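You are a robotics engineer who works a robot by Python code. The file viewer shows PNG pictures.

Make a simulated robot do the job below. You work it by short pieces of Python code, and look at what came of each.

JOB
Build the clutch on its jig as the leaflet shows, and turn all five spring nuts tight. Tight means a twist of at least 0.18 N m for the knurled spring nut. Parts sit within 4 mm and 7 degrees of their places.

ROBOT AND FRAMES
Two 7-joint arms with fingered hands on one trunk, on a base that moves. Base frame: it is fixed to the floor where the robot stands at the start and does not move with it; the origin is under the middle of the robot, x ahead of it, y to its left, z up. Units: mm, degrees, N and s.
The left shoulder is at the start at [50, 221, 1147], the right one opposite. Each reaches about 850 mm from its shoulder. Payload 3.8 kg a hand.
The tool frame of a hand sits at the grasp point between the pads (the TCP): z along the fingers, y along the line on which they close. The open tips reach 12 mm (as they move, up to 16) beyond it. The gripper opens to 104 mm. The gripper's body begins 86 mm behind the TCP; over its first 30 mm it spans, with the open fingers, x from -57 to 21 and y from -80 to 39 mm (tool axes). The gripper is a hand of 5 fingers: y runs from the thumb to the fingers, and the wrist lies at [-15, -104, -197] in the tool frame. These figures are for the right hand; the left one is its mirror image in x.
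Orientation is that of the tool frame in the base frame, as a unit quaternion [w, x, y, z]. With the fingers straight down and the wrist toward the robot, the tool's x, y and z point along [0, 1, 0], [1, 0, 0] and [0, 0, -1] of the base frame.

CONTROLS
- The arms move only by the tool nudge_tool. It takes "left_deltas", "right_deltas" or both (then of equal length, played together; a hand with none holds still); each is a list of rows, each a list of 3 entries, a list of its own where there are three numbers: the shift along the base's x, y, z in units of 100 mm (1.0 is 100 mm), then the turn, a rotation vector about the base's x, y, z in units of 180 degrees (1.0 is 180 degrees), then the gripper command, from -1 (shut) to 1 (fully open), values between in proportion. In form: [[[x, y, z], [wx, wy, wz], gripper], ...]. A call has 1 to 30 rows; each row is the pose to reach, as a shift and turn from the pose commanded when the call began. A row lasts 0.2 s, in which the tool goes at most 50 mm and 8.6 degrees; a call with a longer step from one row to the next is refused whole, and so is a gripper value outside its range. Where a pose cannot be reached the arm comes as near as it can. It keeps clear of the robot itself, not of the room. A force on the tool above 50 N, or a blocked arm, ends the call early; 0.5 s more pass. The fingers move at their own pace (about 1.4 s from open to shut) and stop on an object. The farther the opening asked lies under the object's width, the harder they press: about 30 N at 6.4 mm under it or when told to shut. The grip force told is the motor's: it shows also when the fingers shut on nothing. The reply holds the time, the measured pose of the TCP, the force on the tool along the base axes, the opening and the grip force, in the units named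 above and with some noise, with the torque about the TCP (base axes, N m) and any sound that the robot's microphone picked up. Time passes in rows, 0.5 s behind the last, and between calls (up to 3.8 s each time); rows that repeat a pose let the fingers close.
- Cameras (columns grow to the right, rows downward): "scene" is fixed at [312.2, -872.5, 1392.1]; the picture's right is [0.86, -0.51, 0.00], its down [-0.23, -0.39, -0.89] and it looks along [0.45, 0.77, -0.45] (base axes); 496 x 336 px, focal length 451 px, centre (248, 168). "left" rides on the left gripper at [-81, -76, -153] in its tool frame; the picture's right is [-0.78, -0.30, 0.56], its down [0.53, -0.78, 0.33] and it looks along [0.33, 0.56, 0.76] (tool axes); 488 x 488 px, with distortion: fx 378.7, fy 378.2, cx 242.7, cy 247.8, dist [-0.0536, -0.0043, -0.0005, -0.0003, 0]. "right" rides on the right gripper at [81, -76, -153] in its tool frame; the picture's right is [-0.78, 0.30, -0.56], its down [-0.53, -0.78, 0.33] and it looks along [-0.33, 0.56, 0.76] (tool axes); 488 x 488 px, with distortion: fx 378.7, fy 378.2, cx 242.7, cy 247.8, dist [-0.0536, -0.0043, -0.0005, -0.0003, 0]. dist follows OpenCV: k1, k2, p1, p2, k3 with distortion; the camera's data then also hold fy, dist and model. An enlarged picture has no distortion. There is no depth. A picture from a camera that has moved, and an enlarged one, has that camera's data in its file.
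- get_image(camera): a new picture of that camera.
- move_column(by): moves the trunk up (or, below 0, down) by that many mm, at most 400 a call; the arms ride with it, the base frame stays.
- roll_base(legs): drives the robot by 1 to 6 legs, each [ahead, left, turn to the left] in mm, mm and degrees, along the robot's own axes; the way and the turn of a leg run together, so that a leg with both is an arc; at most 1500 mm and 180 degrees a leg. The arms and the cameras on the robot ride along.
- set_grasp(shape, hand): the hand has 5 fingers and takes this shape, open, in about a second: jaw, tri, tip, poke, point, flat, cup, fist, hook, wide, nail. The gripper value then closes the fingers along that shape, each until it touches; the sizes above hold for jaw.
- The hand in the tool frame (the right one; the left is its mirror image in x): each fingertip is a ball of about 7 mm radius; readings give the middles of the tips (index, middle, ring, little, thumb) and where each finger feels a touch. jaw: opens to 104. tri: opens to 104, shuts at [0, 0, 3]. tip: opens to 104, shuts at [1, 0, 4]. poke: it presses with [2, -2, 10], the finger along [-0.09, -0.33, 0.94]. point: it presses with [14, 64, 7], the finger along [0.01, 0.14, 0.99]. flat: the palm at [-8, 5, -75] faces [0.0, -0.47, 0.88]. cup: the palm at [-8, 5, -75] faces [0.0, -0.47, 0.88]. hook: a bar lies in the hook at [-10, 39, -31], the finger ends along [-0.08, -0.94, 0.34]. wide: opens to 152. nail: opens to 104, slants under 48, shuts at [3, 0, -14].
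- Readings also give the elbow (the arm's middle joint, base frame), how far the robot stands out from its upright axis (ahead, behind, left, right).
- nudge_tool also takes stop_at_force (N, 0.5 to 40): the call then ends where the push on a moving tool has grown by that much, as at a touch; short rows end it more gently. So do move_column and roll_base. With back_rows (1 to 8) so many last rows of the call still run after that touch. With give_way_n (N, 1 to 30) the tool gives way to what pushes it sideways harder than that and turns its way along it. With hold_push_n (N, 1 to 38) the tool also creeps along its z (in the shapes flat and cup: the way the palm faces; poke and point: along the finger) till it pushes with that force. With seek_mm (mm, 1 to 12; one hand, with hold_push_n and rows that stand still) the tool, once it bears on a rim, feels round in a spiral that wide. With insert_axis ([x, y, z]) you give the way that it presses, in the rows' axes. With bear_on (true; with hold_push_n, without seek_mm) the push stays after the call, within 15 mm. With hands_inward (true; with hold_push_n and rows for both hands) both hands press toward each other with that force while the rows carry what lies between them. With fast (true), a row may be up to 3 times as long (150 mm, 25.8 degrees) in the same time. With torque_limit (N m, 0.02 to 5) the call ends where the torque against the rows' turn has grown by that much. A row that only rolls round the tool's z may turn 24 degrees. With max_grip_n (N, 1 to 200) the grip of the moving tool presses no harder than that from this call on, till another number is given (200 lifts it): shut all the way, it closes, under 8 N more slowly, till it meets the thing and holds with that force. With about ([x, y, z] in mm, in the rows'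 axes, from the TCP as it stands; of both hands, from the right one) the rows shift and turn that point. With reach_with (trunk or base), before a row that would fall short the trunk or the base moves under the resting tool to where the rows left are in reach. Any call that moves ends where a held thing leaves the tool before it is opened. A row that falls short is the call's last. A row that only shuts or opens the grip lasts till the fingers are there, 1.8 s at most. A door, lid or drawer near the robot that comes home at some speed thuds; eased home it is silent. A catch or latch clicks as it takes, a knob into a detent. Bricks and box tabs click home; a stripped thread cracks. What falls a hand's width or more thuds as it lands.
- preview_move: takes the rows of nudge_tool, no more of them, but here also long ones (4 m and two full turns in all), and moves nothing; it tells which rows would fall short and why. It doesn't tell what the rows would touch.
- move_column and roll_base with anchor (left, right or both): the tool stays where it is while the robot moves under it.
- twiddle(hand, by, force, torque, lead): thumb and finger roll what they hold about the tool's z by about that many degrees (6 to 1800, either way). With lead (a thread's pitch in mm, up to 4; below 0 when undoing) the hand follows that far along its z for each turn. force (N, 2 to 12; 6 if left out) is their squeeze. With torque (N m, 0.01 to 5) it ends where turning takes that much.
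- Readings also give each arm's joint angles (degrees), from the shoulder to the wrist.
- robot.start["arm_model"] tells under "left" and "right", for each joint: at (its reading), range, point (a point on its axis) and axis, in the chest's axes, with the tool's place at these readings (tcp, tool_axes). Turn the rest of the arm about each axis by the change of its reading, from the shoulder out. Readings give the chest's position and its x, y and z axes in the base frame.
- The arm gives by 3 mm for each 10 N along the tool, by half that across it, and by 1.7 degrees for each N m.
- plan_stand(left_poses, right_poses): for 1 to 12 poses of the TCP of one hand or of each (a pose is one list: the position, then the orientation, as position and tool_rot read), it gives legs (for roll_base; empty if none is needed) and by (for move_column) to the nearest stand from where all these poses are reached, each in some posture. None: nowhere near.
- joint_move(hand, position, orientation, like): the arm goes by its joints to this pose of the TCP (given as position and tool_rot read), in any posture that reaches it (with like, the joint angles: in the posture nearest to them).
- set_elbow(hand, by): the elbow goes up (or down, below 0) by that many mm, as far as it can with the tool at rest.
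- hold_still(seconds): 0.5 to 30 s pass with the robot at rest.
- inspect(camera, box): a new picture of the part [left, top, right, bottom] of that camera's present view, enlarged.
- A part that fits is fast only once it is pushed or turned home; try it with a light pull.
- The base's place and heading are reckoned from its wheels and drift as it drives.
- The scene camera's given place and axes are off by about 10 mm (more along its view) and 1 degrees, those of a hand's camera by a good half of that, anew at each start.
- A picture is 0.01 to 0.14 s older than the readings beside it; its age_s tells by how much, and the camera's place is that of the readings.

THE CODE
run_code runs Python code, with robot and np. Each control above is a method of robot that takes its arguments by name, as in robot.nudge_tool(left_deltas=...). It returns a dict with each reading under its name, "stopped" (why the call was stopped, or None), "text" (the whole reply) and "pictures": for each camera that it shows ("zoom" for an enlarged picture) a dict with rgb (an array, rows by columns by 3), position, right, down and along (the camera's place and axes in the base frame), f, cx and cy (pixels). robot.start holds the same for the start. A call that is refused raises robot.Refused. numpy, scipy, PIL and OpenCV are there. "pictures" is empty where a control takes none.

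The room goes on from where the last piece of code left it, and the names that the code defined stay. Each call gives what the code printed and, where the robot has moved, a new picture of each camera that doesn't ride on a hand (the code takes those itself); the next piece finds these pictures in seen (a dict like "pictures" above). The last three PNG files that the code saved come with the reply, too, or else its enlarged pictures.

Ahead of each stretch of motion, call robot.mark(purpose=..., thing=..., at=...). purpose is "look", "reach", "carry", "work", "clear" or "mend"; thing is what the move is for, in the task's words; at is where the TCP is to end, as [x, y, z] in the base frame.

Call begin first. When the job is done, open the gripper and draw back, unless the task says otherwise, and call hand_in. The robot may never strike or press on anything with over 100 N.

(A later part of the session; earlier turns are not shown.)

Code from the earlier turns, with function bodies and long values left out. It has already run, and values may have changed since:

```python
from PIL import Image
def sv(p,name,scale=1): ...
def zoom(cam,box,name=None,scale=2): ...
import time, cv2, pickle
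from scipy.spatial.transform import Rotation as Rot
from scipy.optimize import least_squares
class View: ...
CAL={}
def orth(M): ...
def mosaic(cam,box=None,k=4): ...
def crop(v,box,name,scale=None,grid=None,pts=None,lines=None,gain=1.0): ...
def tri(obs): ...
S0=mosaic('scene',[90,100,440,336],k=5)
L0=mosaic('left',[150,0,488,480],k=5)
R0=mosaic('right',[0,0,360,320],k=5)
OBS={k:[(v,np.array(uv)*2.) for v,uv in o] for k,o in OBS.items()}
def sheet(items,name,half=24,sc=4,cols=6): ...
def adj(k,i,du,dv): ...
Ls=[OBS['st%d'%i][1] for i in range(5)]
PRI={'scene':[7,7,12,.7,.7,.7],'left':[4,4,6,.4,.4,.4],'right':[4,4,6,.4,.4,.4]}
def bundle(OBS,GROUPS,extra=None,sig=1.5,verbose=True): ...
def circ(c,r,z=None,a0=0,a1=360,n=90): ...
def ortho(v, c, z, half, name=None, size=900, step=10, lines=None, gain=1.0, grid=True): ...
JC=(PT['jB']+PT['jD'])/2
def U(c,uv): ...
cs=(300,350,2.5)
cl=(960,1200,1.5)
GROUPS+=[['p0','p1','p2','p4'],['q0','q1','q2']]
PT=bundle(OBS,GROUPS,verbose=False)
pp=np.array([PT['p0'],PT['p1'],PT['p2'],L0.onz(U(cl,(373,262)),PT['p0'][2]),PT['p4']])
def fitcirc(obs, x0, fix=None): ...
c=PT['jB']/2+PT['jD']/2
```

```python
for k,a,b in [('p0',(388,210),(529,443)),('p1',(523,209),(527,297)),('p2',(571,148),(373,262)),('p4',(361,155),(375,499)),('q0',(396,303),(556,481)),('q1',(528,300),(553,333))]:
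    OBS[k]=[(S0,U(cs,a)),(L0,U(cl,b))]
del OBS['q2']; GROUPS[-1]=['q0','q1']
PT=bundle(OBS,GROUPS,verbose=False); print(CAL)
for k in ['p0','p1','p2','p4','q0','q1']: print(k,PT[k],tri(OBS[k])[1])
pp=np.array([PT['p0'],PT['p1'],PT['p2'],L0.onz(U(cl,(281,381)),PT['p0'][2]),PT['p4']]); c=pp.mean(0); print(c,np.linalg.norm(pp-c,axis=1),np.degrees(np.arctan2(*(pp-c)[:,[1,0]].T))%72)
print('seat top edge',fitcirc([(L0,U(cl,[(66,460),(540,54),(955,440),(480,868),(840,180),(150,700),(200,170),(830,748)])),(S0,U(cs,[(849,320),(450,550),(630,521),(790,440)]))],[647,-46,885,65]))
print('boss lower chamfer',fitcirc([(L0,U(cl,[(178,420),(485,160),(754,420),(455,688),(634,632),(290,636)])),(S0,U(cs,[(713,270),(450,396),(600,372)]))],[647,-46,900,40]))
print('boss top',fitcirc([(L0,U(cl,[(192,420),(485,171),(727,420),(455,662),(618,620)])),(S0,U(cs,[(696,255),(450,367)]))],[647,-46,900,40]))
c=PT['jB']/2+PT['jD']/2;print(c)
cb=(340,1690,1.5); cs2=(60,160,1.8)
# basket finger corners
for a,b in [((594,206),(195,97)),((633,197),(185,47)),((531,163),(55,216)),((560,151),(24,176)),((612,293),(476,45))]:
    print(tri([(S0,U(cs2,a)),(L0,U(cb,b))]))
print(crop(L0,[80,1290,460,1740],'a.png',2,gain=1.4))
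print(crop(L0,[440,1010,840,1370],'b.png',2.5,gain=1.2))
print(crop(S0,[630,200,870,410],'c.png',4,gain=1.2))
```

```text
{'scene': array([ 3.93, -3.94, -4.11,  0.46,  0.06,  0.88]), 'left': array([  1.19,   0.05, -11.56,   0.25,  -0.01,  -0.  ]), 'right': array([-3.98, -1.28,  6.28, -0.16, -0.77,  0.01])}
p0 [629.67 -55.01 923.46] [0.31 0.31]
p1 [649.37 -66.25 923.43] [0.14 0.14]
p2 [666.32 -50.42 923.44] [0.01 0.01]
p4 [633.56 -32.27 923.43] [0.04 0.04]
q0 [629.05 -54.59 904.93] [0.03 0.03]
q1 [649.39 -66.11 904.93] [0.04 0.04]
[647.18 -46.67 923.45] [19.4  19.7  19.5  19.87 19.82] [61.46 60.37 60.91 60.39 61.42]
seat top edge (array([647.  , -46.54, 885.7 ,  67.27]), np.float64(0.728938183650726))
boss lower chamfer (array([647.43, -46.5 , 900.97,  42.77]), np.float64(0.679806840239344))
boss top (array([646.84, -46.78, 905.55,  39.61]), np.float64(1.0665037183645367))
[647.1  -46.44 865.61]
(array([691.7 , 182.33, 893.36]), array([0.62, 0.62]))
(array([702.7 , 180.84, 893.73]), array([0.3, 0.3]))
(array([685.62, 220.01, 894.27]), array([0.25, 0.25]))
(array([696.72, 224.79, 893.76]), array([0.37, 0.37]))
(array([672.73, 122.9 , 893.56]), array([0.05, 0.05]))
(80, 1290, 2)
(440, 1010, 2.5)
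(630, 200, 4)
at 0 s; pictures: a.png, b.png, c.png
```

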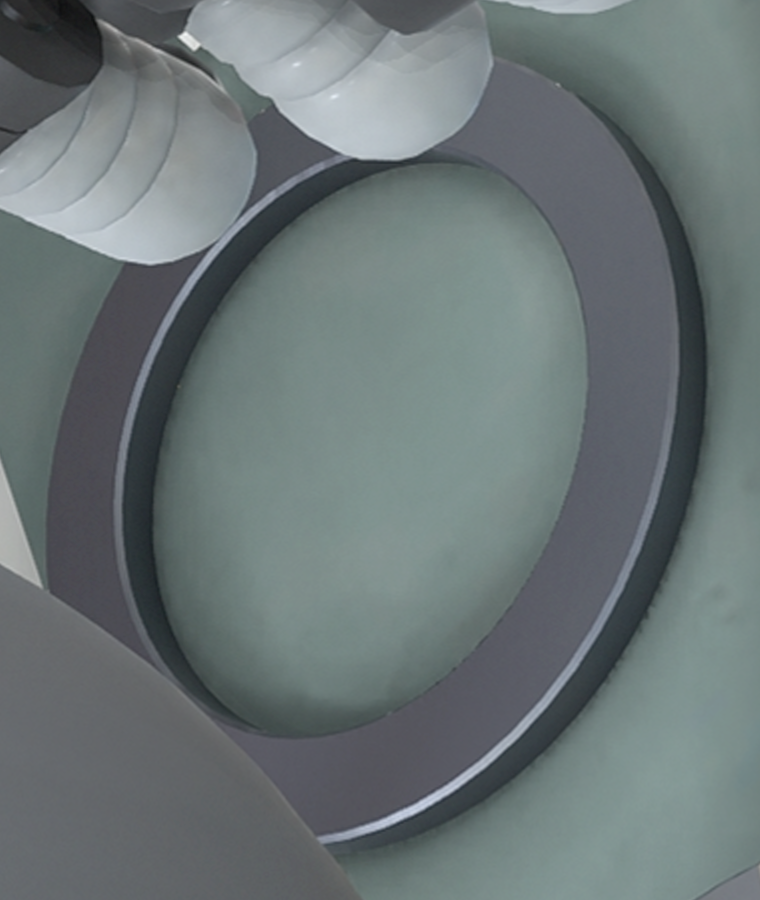

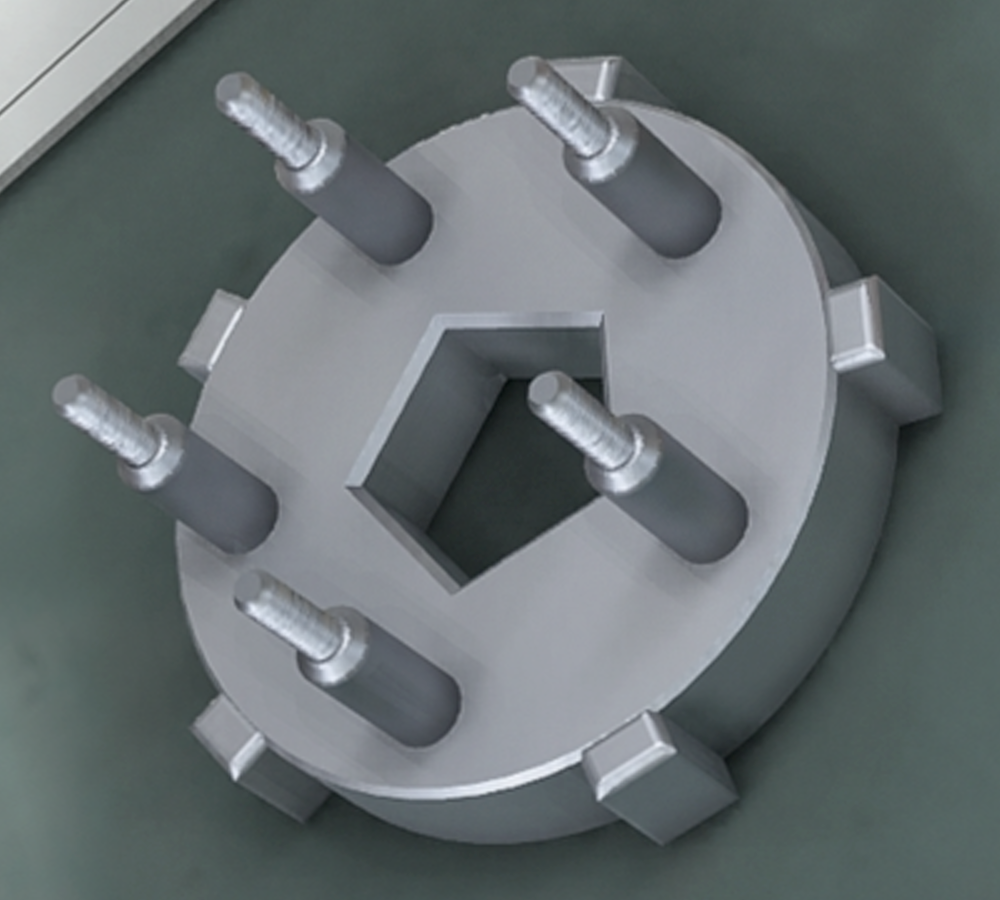

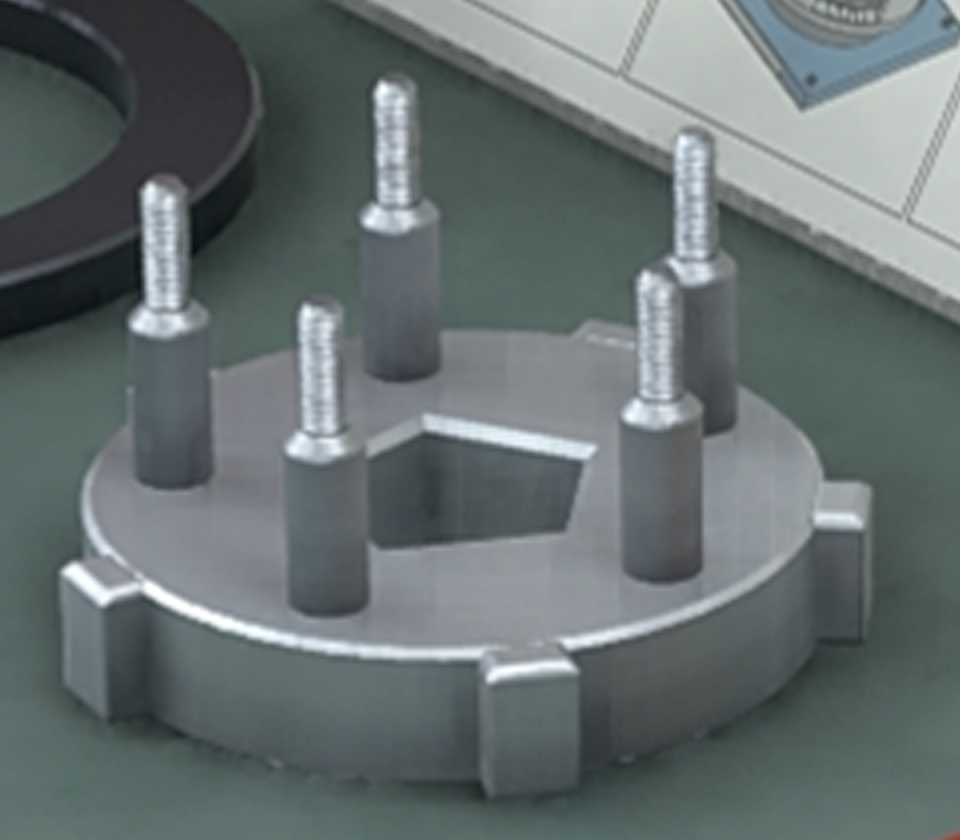

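```python
ca=(80,1290,2); ch=(440,1010,2.5); chs=(630,200,4)
print('ring outer top',fitcirc([(L0,U(ca,[(47,540),(679,350),(600,620),(400,818),(600,115),(100,310)])),(S0,U(cs2,[(702,135),(920,212),(1143,118),(930,38),(790,196)]))],[840,210,860,65]))
print('ring inner top',fitcirc([(L0,U(ca,[(121,520),(587,380),(320,738),(470,660),(250,215),(540,210)])),(S0,U(cs2,[(756,135),(920,190),(1086,115),(930,60)]))],[840,210,860,50]))
print('ring inner foot',fitcirc([(L0,U(ca,[(153,520),(450,165),(230,275),(200,690)])),(S0,U(cs2,[(930,82),(820,100),(1040,97)]))],[840,210,852,50]))
print('ring outer foot',fitcirc([(L0,U(ca,[(707,360),(620,665),(420,830)])),(S0,U(cs2,[(920,240),(780,221),(1060,213)]))],[840,210,852,65]))
hs=np.array([PT['st%d'%i] for i in range(5)]); HC=hs.mean(0); print('studs',HC,np.linalg.norm(hs-HC,axis=1),np.degrees(np.arctan2(*(hs-HC)[:,[1,0]].T))%72)
print('hub top',fitcirc([(L0,U(ch,[(177,560),(836,370),(440,799),(740,645),(700,118),(480,116),(240,305)])),(S0,U(chs,[(83,500),(420,660),(480,330),(720,612)]))],[845,71,872,52]))
print('hub foot',fitcirc([(L0,U(ch,[(500,843),(870,560),(770,715)])),(S0,U(chs,[(400,781),(240,760),(720,727)]))],[HC[0],HC[1],852,52],fix=[0,1]))
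pz=np.array([L0.onz(U(ch,a),872) for a in [(437,315),(603,313),(456,594),(347,487)]]);print(np.linalg.norm(pz[:,:2]-HC[:2],axis=1),np.degrees(np.arctan2(*(pz-HC)[:,[1,0]].T))%72)
for a,b in [((489,797),(942,413)),((580,789),(935,335)),((110,719),(738,796)),((66,688),(661,844)),((484,680),(884,360)),((579,672),(877,277))]:
    P,e=tri([(S0,U(chs,a)),(L0,U(ch,b))]); print('lug',P,e,np.linalg.norm((P-HC)[:2]),np.degrees(np.arctan2(P[1]-HC[1],P[0]-HC[0]))%72)
# stud profile from the scene view
st=PT['st4']; n=np.r_[(st-S0.pose()[0])[:2],0]; n/=np.linalg.norm(n)
for a in [(299,330),(343,330),(286,455),(366,455),(289,595),(369,595),(322,428)]:
    P=S0.onplane(U(chs,a),st,n); print('stud',a,np.linalg.norm((P-st)[:2]).round(1),P[2].round(1))
# basket
zt=893.7
outer=U(cb,[(24,176),(185,47),(476,45),(643,196),(745,594),(657,865),(356,1077),(138,1027)]); inner=U(cb,[(55,216),(195,97),(455,100),(598,236),(681,584),(607,817),(345,1000),(158,958)])
x,e=fitcirc([(L0,outer)],[610,190,zt,88],fix=[2]);print('basket fing out',x,e); BC=x.copy()
print(fitcirc([(L0,inner)],[610,190,zt,77],fix=[2]))
for Q in (outer,inner):
    P=L0.onz(Q,zt); print(np.degrees(np.arctan2(P[:,1]-BC[1],P[:,0]-BC[0])))
print('bore top',fitcirc([(L0,U(cb,[(167,465),(250,325),(380,273),(500,330),(567,520),(530,680)]))],[BC[0],BC[1],870,44],fix=[0,1]))
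print('bore foot',fitcirc([(L0,U(cb,[(218,490),(270,355),(380,289)]))],[BC[0],BC[1],852,44],fix=[0,1]))
print('collar top outer',fitcirc([(L0,U(cb,[(145,440),(240,290),(380,240),(520,305),(598,520),(555,690)]))],[BC[0],BC[1],870,50],fix=[0,1]))
print('rim top',fitcirc([(L0,U(cb,[(410,43),(650,132),(830,500),(700,930),(50,335)]))],[BC[0],BC[1],860,90],fix=[0,1]))
print('rim foot',fitcirc([(S0,U(cs2,[(290,525),(130,505),(656,360)])),(L0,U(cb,[(845,520)]))],[BC[0],BC[1],852,90],fix=[0,1]))
print(crop(S0,[1000,200,1660,900],'a.png',1.6,gain=1.3))
print(crop(L0,[1180,0,1783,700],'b.png',1.6,gain=1.3))
print(crop(R0,[880,20,1860,800],'c.png',1.2,gain=1.3))
```

```text
ring outer top (array([832.47, 252.29, 862.2 ,  72.73]), np.float64(2.7759044075410912))
ring inner top (array([832.43, 254.08, 860.61,  54.48]), np.float64(0.572052873880061))
ring inner foot (array([831.87, 254.54, 852.29,  54.62]), np.float64(1.8211185312792324))
ring outer foot (array([831.33, 252.42, 852.36,  71.85]), np.float64(2.521910872682696))
studs [845.86  71.28 913.01] [37.6  37.56 37.43 37.68 37.58] [70.34 70.54 70.55 70.62 70.59]
hub top (array([846.09,  71.33, 869.41,  49.98]), np.float64(1.4154072019804858))
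hub foot (array([845.86,  71.28, 851.37,  49.37]), np.float64(1.2126930416707538))
[20.43 21.99 22.6  20.82] [68.95 66.56  3.    2.82]
lug [821.5   20.91 852.46] [0.12 0.12] 55.94536047568362 28.19102934009078
lug [832.67  17.04 852.04] [0.33 0.33] 55.81901777685542 40.33321140756044
lug [790.35  66.66 852.4 ] [0.18 0.18] 55.70157089483956 40.75337423860802
lug [790.43  78.65 852.  ] [0.19 0.19] 55.91735532634707 28.422024354937378
lug [821.28  20.95 869.56] [0.01 0.01] 56.00916926987268 27.972741050021824
lug [832.89  16.89 869.16] [0.18 0.18] 55.91119393567133 40.589517052104895
stud (299, 330) 2.9 909.4
stud (343, 330) 2.7 909.2
stud (286, 455) 5.1 891.7
stud (366, 455) 5.2 891.3
stud (289, 595) 5.3 871.4
stud (369, 595) 5.1 871.0
stud (322, 428) 0.4 895.4
basket fing out [614.26 190.29 893.7   88.93] 0.3337757253141689
(array([614.45, 189.94, 893.7 ,  77.83]), np.float64(0.4455317343030174))
[  22.81   -6.11  -49.09  -77.45 -120.79 -149.29  167.28  138.37]
[  22.86   -5.96  -49.29  -77.49 -120.98 -149.28  167.06  138.4 ]
bore top (array([614.26, 190.29, 868.79,  44.13]), np.float64(1.1241890464297697))
bore foot (array([614.26, 190.29, 852.5 ,  43.11]), np.float64(0.4991016770314971))
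collar top outer (array([614.26, 190.29, 869.71,  50.09]), np.float64(0.7023324391030812))
rim top (array([614.26, 190.29, 858.38,  89.35]), np.float64(0.23377154692641966))
rim foot (array([614.26, 190.29, 853.31,  89.34]), np.float64(0.39761388943807674))
(1000, 200, 1.6)
(1180, 0, 1.6)
(880, 20, 1.2)
at 0 s; pictures: a.png, b.png, c.png
```

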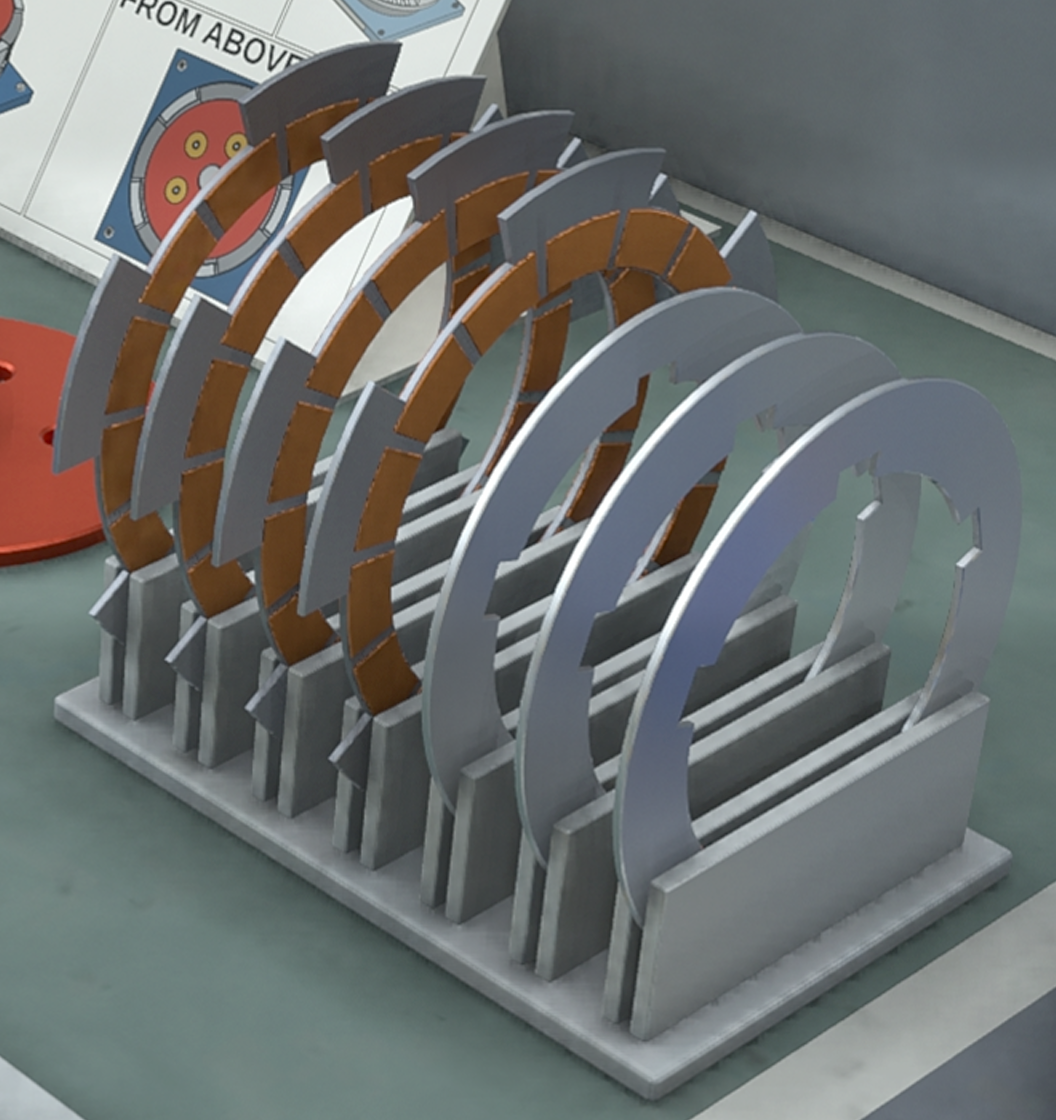

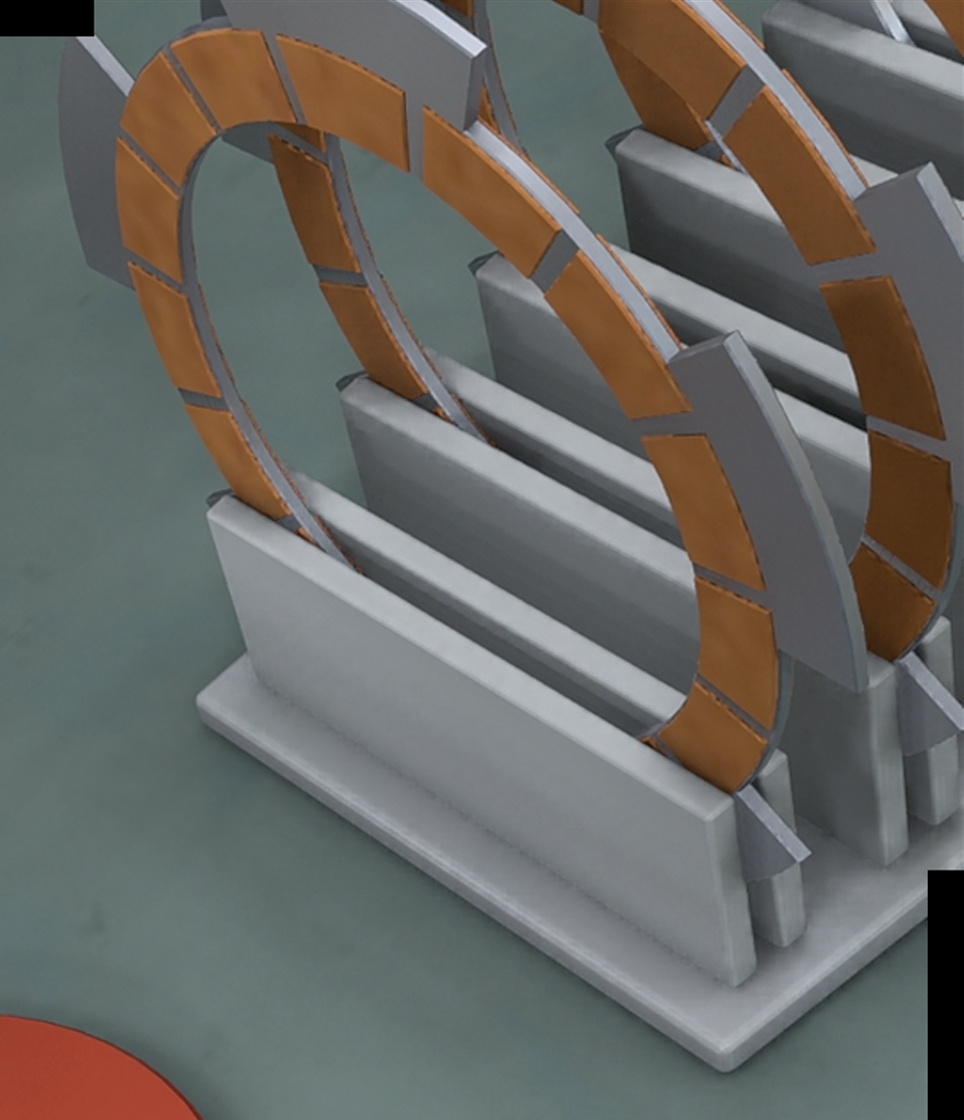

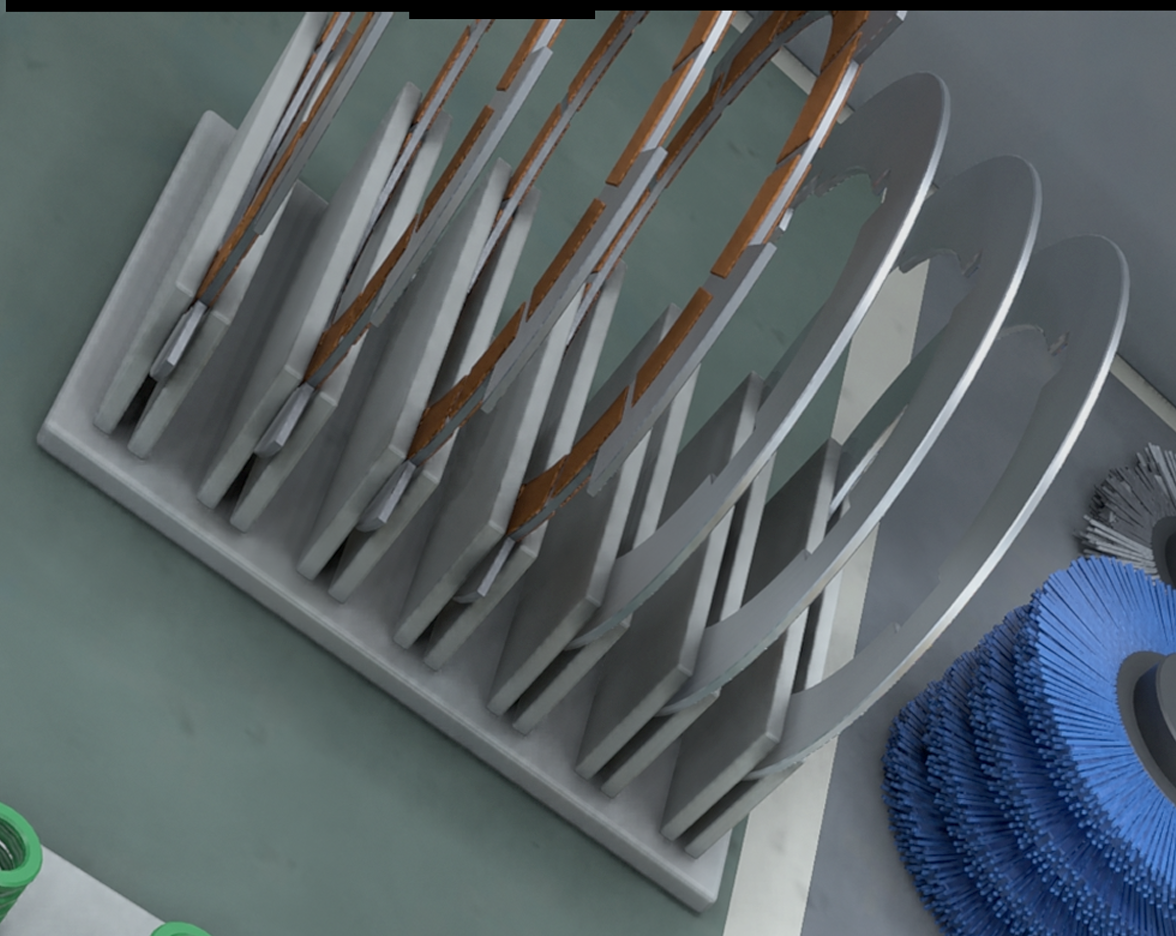

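```python
ZT=852.2
c1=(1000,200,1.6); c2=(1180,0,1.6); c3=(880,20,1.2)
# friction plate 1, tab corners
for a,b in [((243,100),(479,52)),((116,256),(730,335)),((57,472),(862,688)),((92,612),(803,857))]:
    print('fp1',*tri([(S0,U(c1,a)),(L0,U(c2,b))]))
for a,b in [((116,256),(0,0)),((196,297),(543,50)),((284,340),(657,150)),((371,384),(768,246))][1:]:
    print('tab up corner',*tri([(S0,U(c1,a)),(R0,U(c3,b))]))
for a,b in [((92,612),(160,370)),((168,659),(267,447)),((248,708),(375,520)),((332,758),(482,595))]:
    print('low tab corner',*tri([(S0,U(c1,a)),(R0,U(c3,b))]))
print('wall top',tri([(S0,U(c1,(660,893))),(R0,U(c3,(800,765)))]))
# surroundings
print('table edge',S0.onz(np.array([(30,215),(388,588)])*2.,ZT),L0.onz(np.array([(430,1253),(878,992)])*2.,ZT),R0.onz(np.array([(18,500),(760,836)])*2.,ZT))
print('leaflet foot',L0.onz(np.array([(521,274),(185,578)])*2.,ZT),S0.onz(np.array([(356,98),(527,190)])*2.,ZT))
print('table left edge',S0.onz(np.array([(150,128),(360,68)])*2.,ZT),L0.onz(np.array([(145,1110),(20,720)])*2.,ZT))
print('table back',S0.onz(np.array([(680,140),(870,228)])*2.,ZT))
rp=np.array([PT['rh1'],PT['rh2'],PT['rh3']]); 
hp=L0.onz(np.array([(490,404),(492,463),(562,464),(602,401),(555,366)])*2.-[0.7,1.3],PT['rh1'][2]); RC=hp.mean(0); print('red',RC,np.linalg.norm(hp-RC,axis=1),np.degrees(np.arctan2(*(hp-RC)[:,[1,0]].T))%72)
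print(crop(L0,[840,610,1360,1080],'a.png',2))
print(crop(S0,[790,370,1100,570],'b.png',3.2))
print(crop(S0,[520,650,1200,1160],'c.png',1.6))
```

```text
fp1 [ 852.54 -248.54 1025.27] [0.37 0.37]
fp1 [ 811.73 -253.24  995.63] [0.33 0.33]
fp1 [ 794.15 -255.32  940.36] [0.29 0.29]
fp1 [ 809.11 -253.11  892.98] [0.19 0.19]
tab up corner [ 814.08 -281.23  995.82] [0.12 0.12]
tab up corner [ 818.47 -308.57  995.15] [0.02 0.02]
tab up corner [ 820.94 -336.32  995.58] [0.01 0.01]
low tab corner [ 809.03 -252.69  891.48] [1.32 1.32]
low tab corner [ 812.64 -279.8   891.21] [1.04 1.04]
low tab corner [ 815.83 -307.82  891.96] [0.43 0.43]
low tab corner [ 817.94 -336.84  893.6 ] [0.26 0.26]
wall top (array([ 838.55, -423.73,  900.96]), array([0.1, 0.1]))
table edge [[ 507.84  181.05  852.2 ]
 [ 568.83 -429.93  852.2 ]] [[487.92 165.83 852.2 ]
 [516.59 -73.17 852.2 ]] [[ 523.85 -187.46  852.2 ]
 [ 571.64 -539.4   852.2 ]]
leaflet foot [[ 982.03 -145.63  852.2 ]
 [ 942.75  166.91  852.2 ]] [[936.85 269.92 852.2 ]
 [966.23 -44.61 852.2 ]]
table left edge [[686.42 321.96 852.2 ]
 [991.74 357.27 852.2 ]] [[609.02 314.99 852.2 ]
 [925.86 350.15 852.2 ]]
table back [[1187.81  -38.58  852.2 ]
 [1199.18 -287.78  852.2 ]]
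red [ 868.13 -100.26  857.81] [37.8  37.8  37.84 37.58 37.55] [28.62 28.46 29.04 28.82 28.49]
(840, 610, 2)
(790, 370, 3.2)
(520, 650, 1.6)
at 0 s; pictures: a.png, b.png, c.png
```

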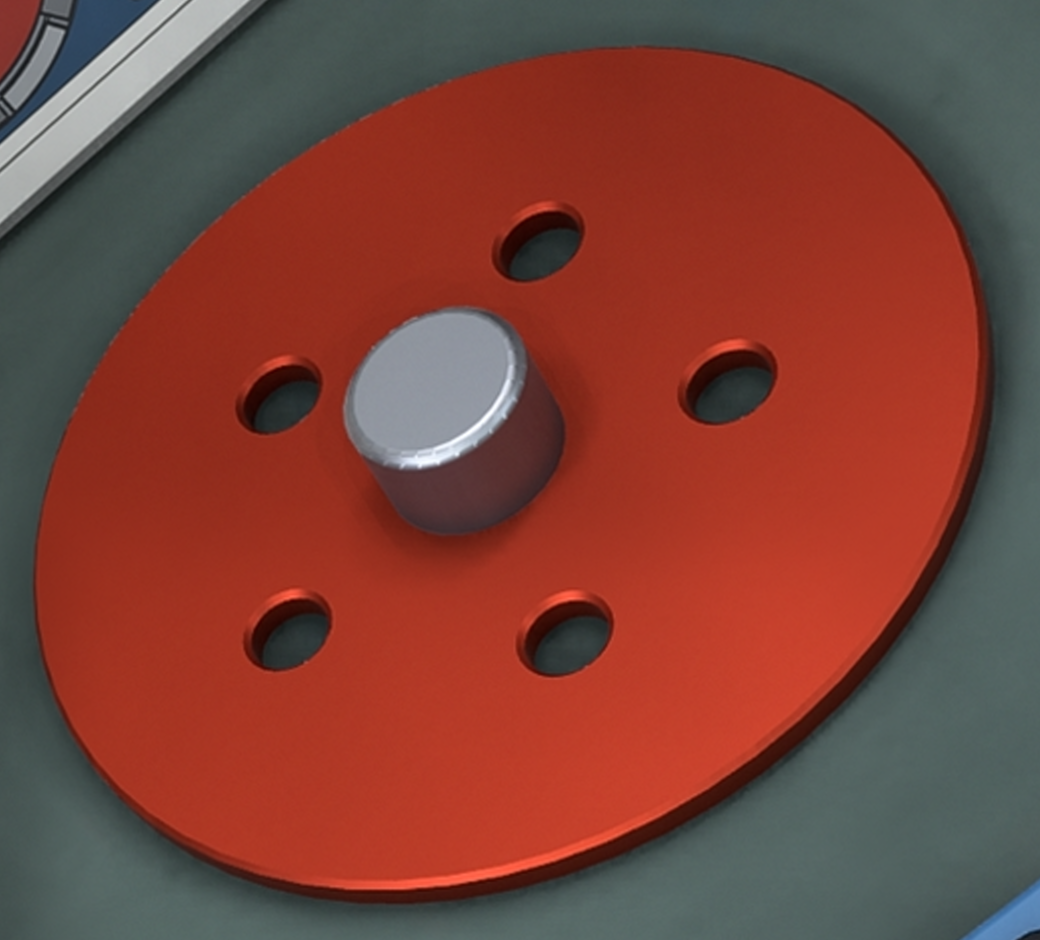

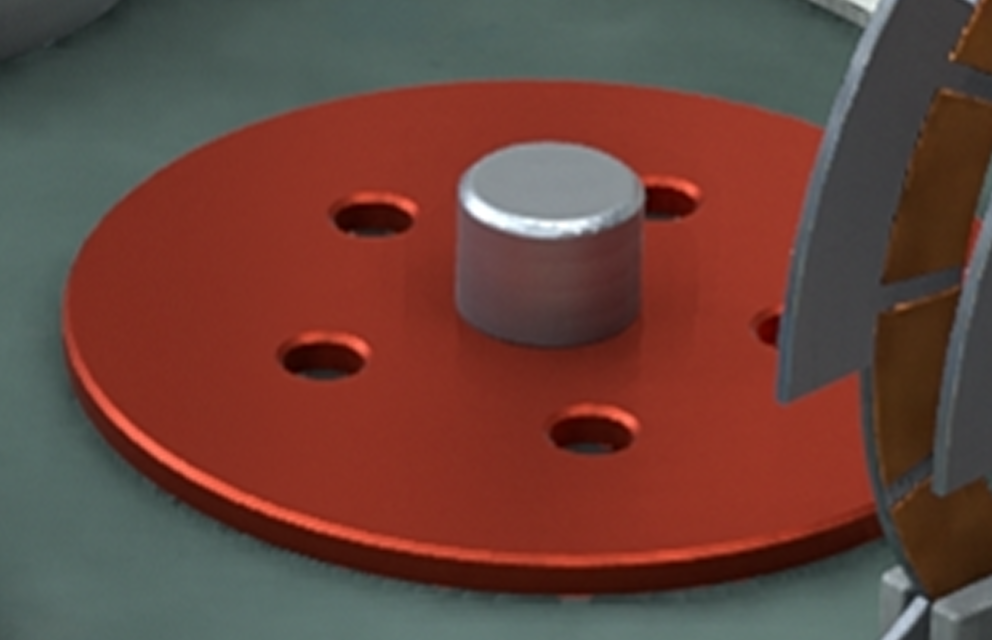

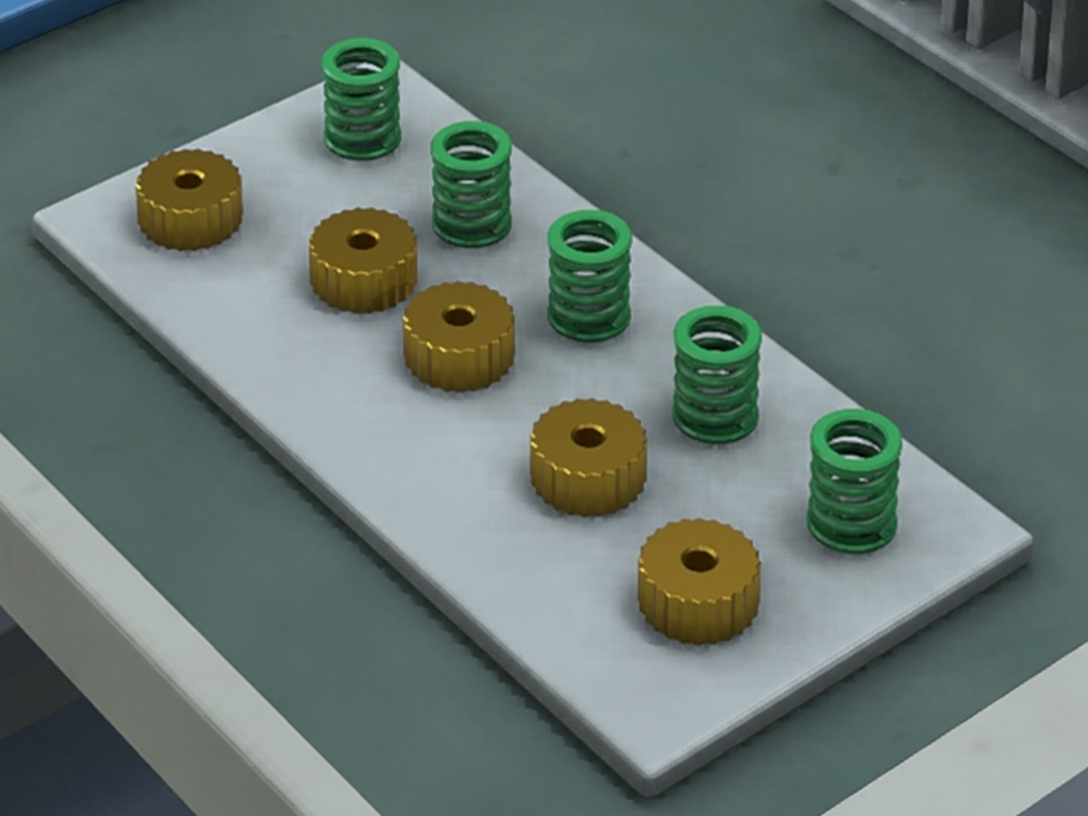

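```python
Lf=mosaic('left',[262,68,343,149],k=6)
print(Lf.img.shape, crop(Lf,[0,0,Lf.img.shape[1],Lf.img.shape[0]],'a.png',2))
YAW=np.radians(6.9); EX=np.array([np.cos(YAW),np.sin(YAW),0]); EY=np.array([-np.sin(YAW),np.cos(YAW),0]); EZ=np.array([0,0,1.])
def planeview(v,c,eu,ev,half,name=None,size=900,lines=None,gain=1.2,step=10):
    s=size/(2*half); g=(np.arange(size)+0.5)/s-half
    P=np.asarray(c)+g[None,:,None]*eu-g[:,None,None]*ev
    uv=v.proj(P).astype(np.float32); im=cv2.remap(v.img,uv[...,0],uv[...,1],cv2.INTER_CUBIC)
    im=np.clip(255*(im/255.)**(1/gain),0,255).astype(np.uint8)
    T=lambda Q:np.stack([(np.asarray(Q)[...,0]+half)*s-0.5,(half-np.asarray(Q)[...,1])*s-0.5],-1)
    if step:
        for a in np.arange(-(half//step)*step,half,step):
            for b in np.arange(-(half//step)*step,half,step): cv2.circle(im,tuple(np.round(T([a,b])).astype(int)),2 if (a==0 or b==0) else 1,(255,255,0),-1)
    for L,col in (lines or []): cv2.polylines(im,[np.round(T(L)*16).astype(np.int32)],False,col,1,cv2.LINE_AA,4)
    if name: Image.fromarray(im).save(name)
    return im
F1=np.array([811.7,-253.2,995.6]); F1c=F1+EX*68; F1c[2]=941
planeview(L0,F1c+EY*1.0,-EX,EZ,100,'b.png',size=1000)
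planeview(S0,F1c-EY*(6*27.9+1),EX,EZ,100,'c.png',size=1000)
print(F1c)
```

```text
(503, 503, 3) (0, 0, 2)
[ 879.21 -245.03  941.  ]
at 0 s; pictures: a.png, b.png, c.png
```

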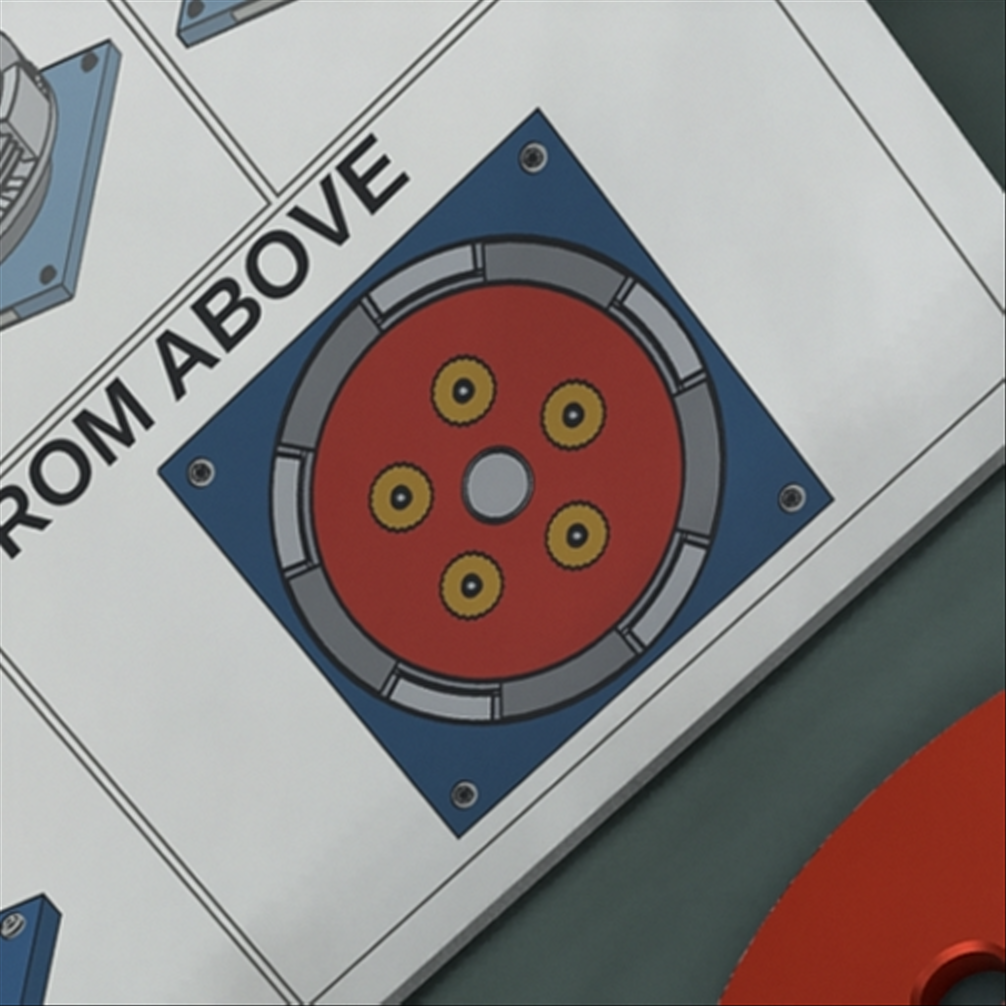

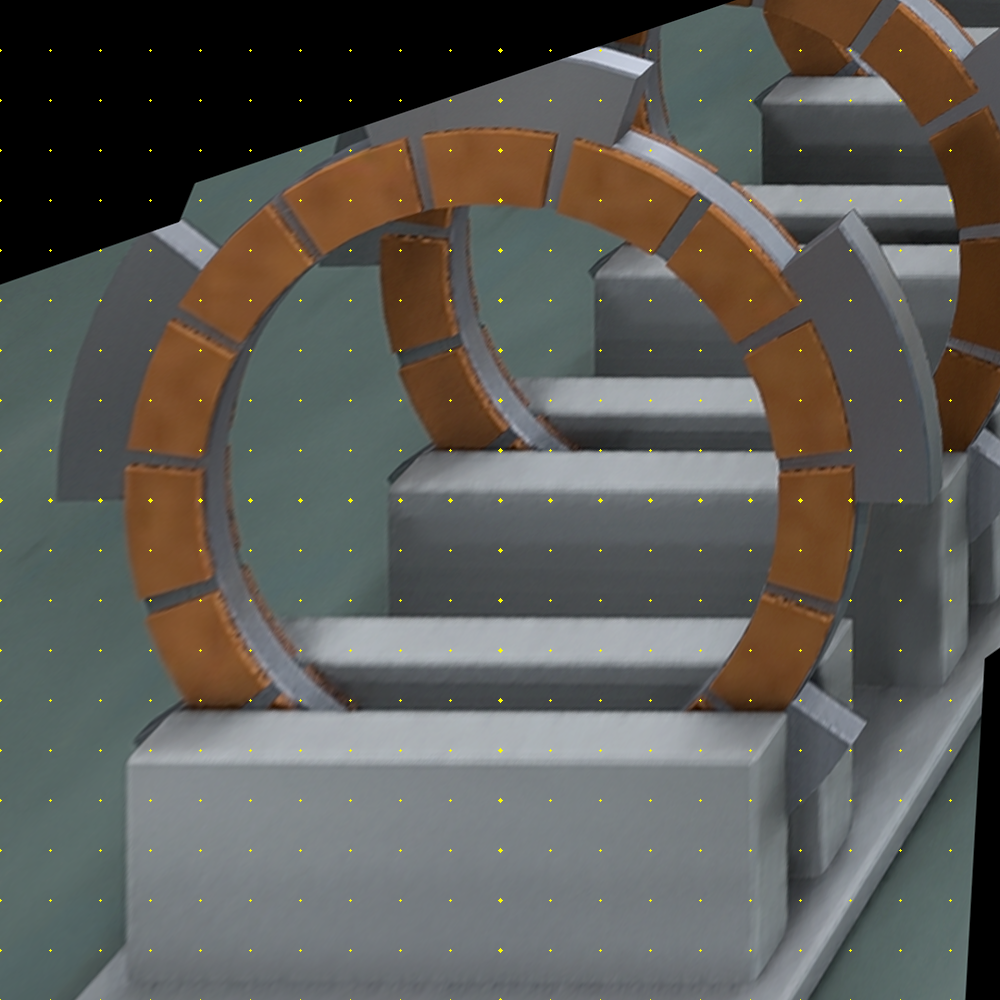

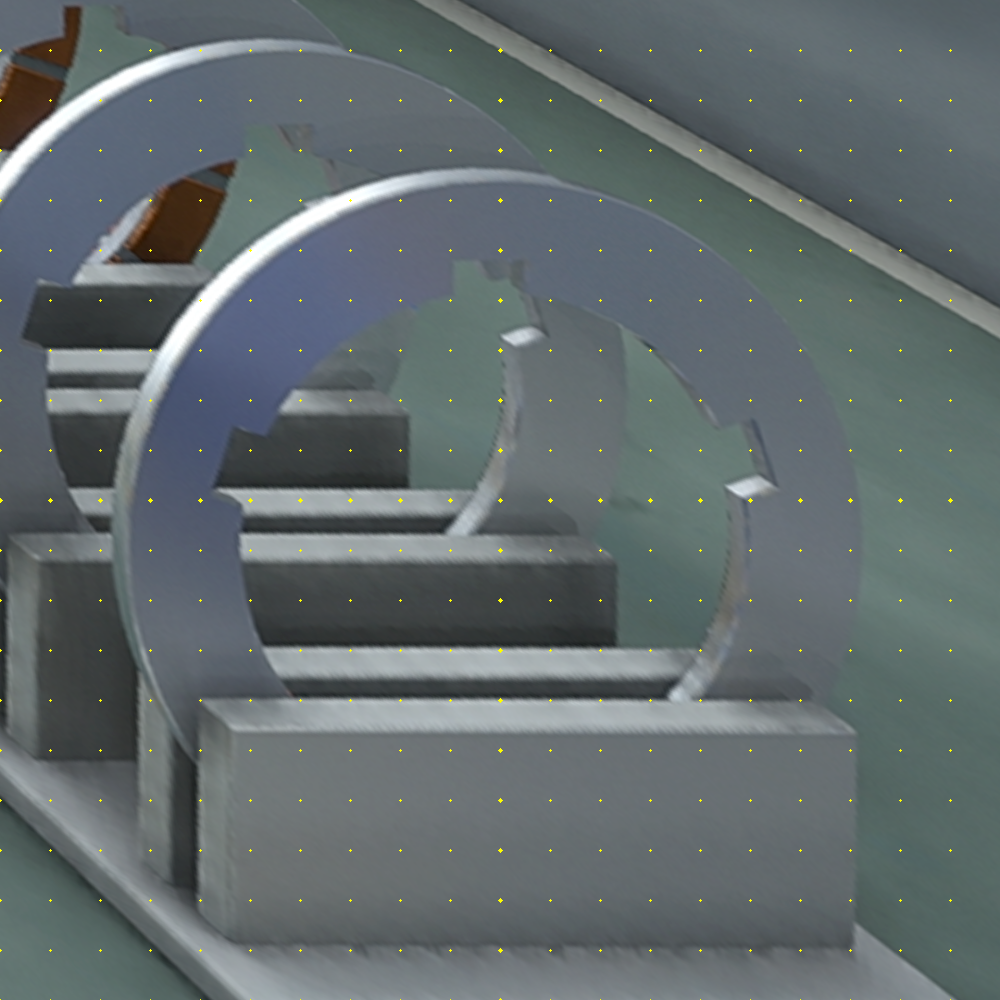

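```python
src=np.float32([(201,471),(533,157),(791,497),(464,794)]); dst=np.float32([(-82,82),(82,82),(82,-82),(-82,-82)])
Hm=cv2.getPerspectiveTransform(src,dst)
def hh(p): 
    q=cv2.perspectiveTransform(np.float32(p)[None],Hm)[0]; return np.c_[np.linalg.norm(q,axis=1),np.degrees(np.arctan2(q[:,1],q[:,0]))]
print(hh([(464,390),(573,414),(577,535),(471,585),(401,497)]))
print(hh([(366,298),(474,245),(634,282),(700,372),(708,545),(640,648),(492,718),(392,697),(285,567),(277,455)]))
AM=robot.start['arm_model']
def q2R(q): return Rot.from_quat([q[1],q[2],q[3],q[0]]).as_matrix()
def R2q(R):
    x=Rot.from_matrix(R).as_quat(); return [float(x[3]),float(x[0]),float(x[1]),float(x[2])]
def rod(a,t):
    K=np.array([[0,-a[2],a[1]],[a[2],0,-a[0]],[-a[1],a[0],0]]); return np.eye(3)+np.sin(t)*K+(1-np.cos(t))*K@K
class Arm:
    def __init__(s,h):
        m=AM[h]; s.at=np.array(m['at']); s.rng=np.array(m['range']); s.pt=np.array(m['point']); s.ax=np.array(m['axis']); s.ax/=np.linalg.norm(s.ax,axis=1)[:,None]
        s.tcp=np.array(m['tcp']); s.R=orth(np.array(m['tool_axes']).T)
    def fk(s,q,ch):
        R=ch[1].copy(); p=ch[0].copy(); pts=[];axs=[]
        for i in range(7):
            pts.append(R@s.pt[i]+p); axs.append(R@s.ax[i])
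            Ri=rod(s.ax[i],np.radians(q[i]-s.at[i])); p=p+R@(s.pt[i]-Ri@s.pt[i]); R=R@Ri
        return R@s.tcp+p,R@s.R,np.array(pts),np.array(axs)
    def ik(s,P,Rt,q0,ch,it=60,center=0.0):
        q=np.array(q0,float)
        for k in range(it):
            p,R,pts,axs=s.fk(q,ch)
            e=np.r_[(P-p)/200,Rot.from_matrix(Rt@R.T).as_rotvec()]
            if np.linalg.norm(e)<2e-4 and (k>10 or not center): break
            J=np.vstack([np.cross(axs,p-pts).T/200,axs.T])
            act=np.ones(7)
            for _ in range(3):
                Ja=J*act; Ji=Ja.T@np.linalg.inv(Ja@Ja.T+1e-3*np.eye(6)); dq=Ji@e
                if center and k<it-10:
                    mid=s.rng.mean(1); hw=(s.rng[:,1]-s.rng[:,0])/2
                    dq+=(np.eye(7)-Ji@Ja)@(-center*((q-mid)/hw)**5*act)
                bad=((q<=s.rng[:,0]+1e-6)&(dq<0))|((q>=s.rng[:,1]-1e-6)&(dq>0))
                if not bad.any(): break
                act[bad]=0
            dq*=min(1,0.3/(np.abs(dq).max()+1e-9)); q=np.clip(q+np.degrees(dq),s.rng[:,0],s.rng[:,1])
        p,R,pts,axs=s.fk(q,ch)
        return q,np.linalg.norm(P-p),np.degrees(np.linalg.norm(Rot.from_matrix(Rt@R.T).as_rotvec()))
    def margin(s,q): return np.minimum(q-s.rng[:,0],s.rng[:,1]-q)
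ARM={h:Arm(h) for h in ('left','right')}
ST=dict(robot.start)
def chest(st): return np.array(st['chest position'],float),orth(np.array(st['chest axes']).T)
for h in ARM:
    p,R,pts,_=ARM[h].fk(np.array(ST[h+'_joint angles']),chest(ST)); print(h,p,ST[h+'_position'],R.round(2).tolist()); print(pts)
def Rdown(yaw):  # fingers down, tool y (thumb to fingers) at this heading
    a=np.radians(yaw); y=np.array([np.cos(a),np.sin(a),0]); z=np.array([0,0,-1.]); return np.stack([np.cross(y,z),y,z],1)
def Ryz(y,z):
    z=np.array(z,float);z/=np.linalg.norm(z); y=np.array(y,float); y-=z*(y@z); y/=np.linalg.norm(y); return np.stack([np.cross(y,z),y,z],1)
def pose(p,R): return [float(x) for x in p]+R2q(R)
Lp=[pose((614,190,868),Rdown(-20)),pose((647,-46,902),Rdown(-40)),pose((770,254,862),Rdown(0)),pose((846,71,865),Rdown(-30))]
Rp=[pose((882,-245,1020),Rdown(97)),pose((902,-412,995),Rdown(97)),pose((868,-100,872),Rdown(30)),pose((647,-46,960),Rdown(30)),pose((620,-242,866),Rdown(0))]
print(robot.plan_stand(left_poses=Lp,right_poses=Rp)['text'])
print(robot.plan_stand(left_poses=Lp,right_poses=Rp+[pose((564,-56,935),Ryz((0,0,-1),(1,0.1,0)))])['text'])
print(robot.plan_stand(left_poses=Lp,right_poses=Rp+[pose((564,-56,935),Ryz((0,0,1),(1,0.1,0)))])['text'])
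```

```text
[[  37.37   72.02]
 [  37.4     0.08]
 [  37.63  -72.36]
 [  37.84 -144.38]
 [  37.74  144.5 ]]
[[  86.75   87.24]
 [  86.65   57.64]
 [  86.43   14.29]
 [  85.84  -14.49]
 [  87.68  -57.44]
 [  86.22  -87.37]
 [  87.02 -129.8 ]
 [  86.71 -157.25]
 [  86.76  157.79]
 [  87.32  130.42]]
left [ 564.33   12.75 1194.05] [564.8, 12.4, 1193.5] [[-0.0, 1.0, -0.0], [1.0, 0.0, 0.0], [0.0, -0.0, -1.0]]
[[  50.13  152.3  1147.01]
 [  50.13  221.3  1147.02]
 [ 137.29  229.   1143.42]
 [ 343.36  227.38 1157.03]
 [ 400.05  167.53 1228.49]
 [ 460.01   27.49 1391.33]
 [ 493.02   27.55 1347.41]]
right [ 431.6  -365.69 1078.44] [432.3, -365.3, 1079.1] [[0.0, 1.0, -0.0], [1.0, -0.0, -0.0], [-0.0, -0.0, -1.0]]
[[  50.13 -151.9  1146.98]
 [  50.14 -220.9  1147.07]
 [  50.46 -306.89 1130.22]
 [  77.09 -510.18 1105.2 ]
 [ 167.06 -486.08 1161.95]
 [ 327.25 -380.47 1275.68]
 [ 360.37 -380.59 1231.75]]
legs: [[300.0, -300.0, 0.0], [0.0, 0.0, 15.0]]
by: 0.0
legs: [[300.0, -150.0, 0.0], [0.0, 0.0, 15.0]]
by: 100.0
legs: [[300.0, -300.0, 0.0], [0.0, 0.0, 15.0]]
by: 0.0
at 0 s; pictures: scene
```

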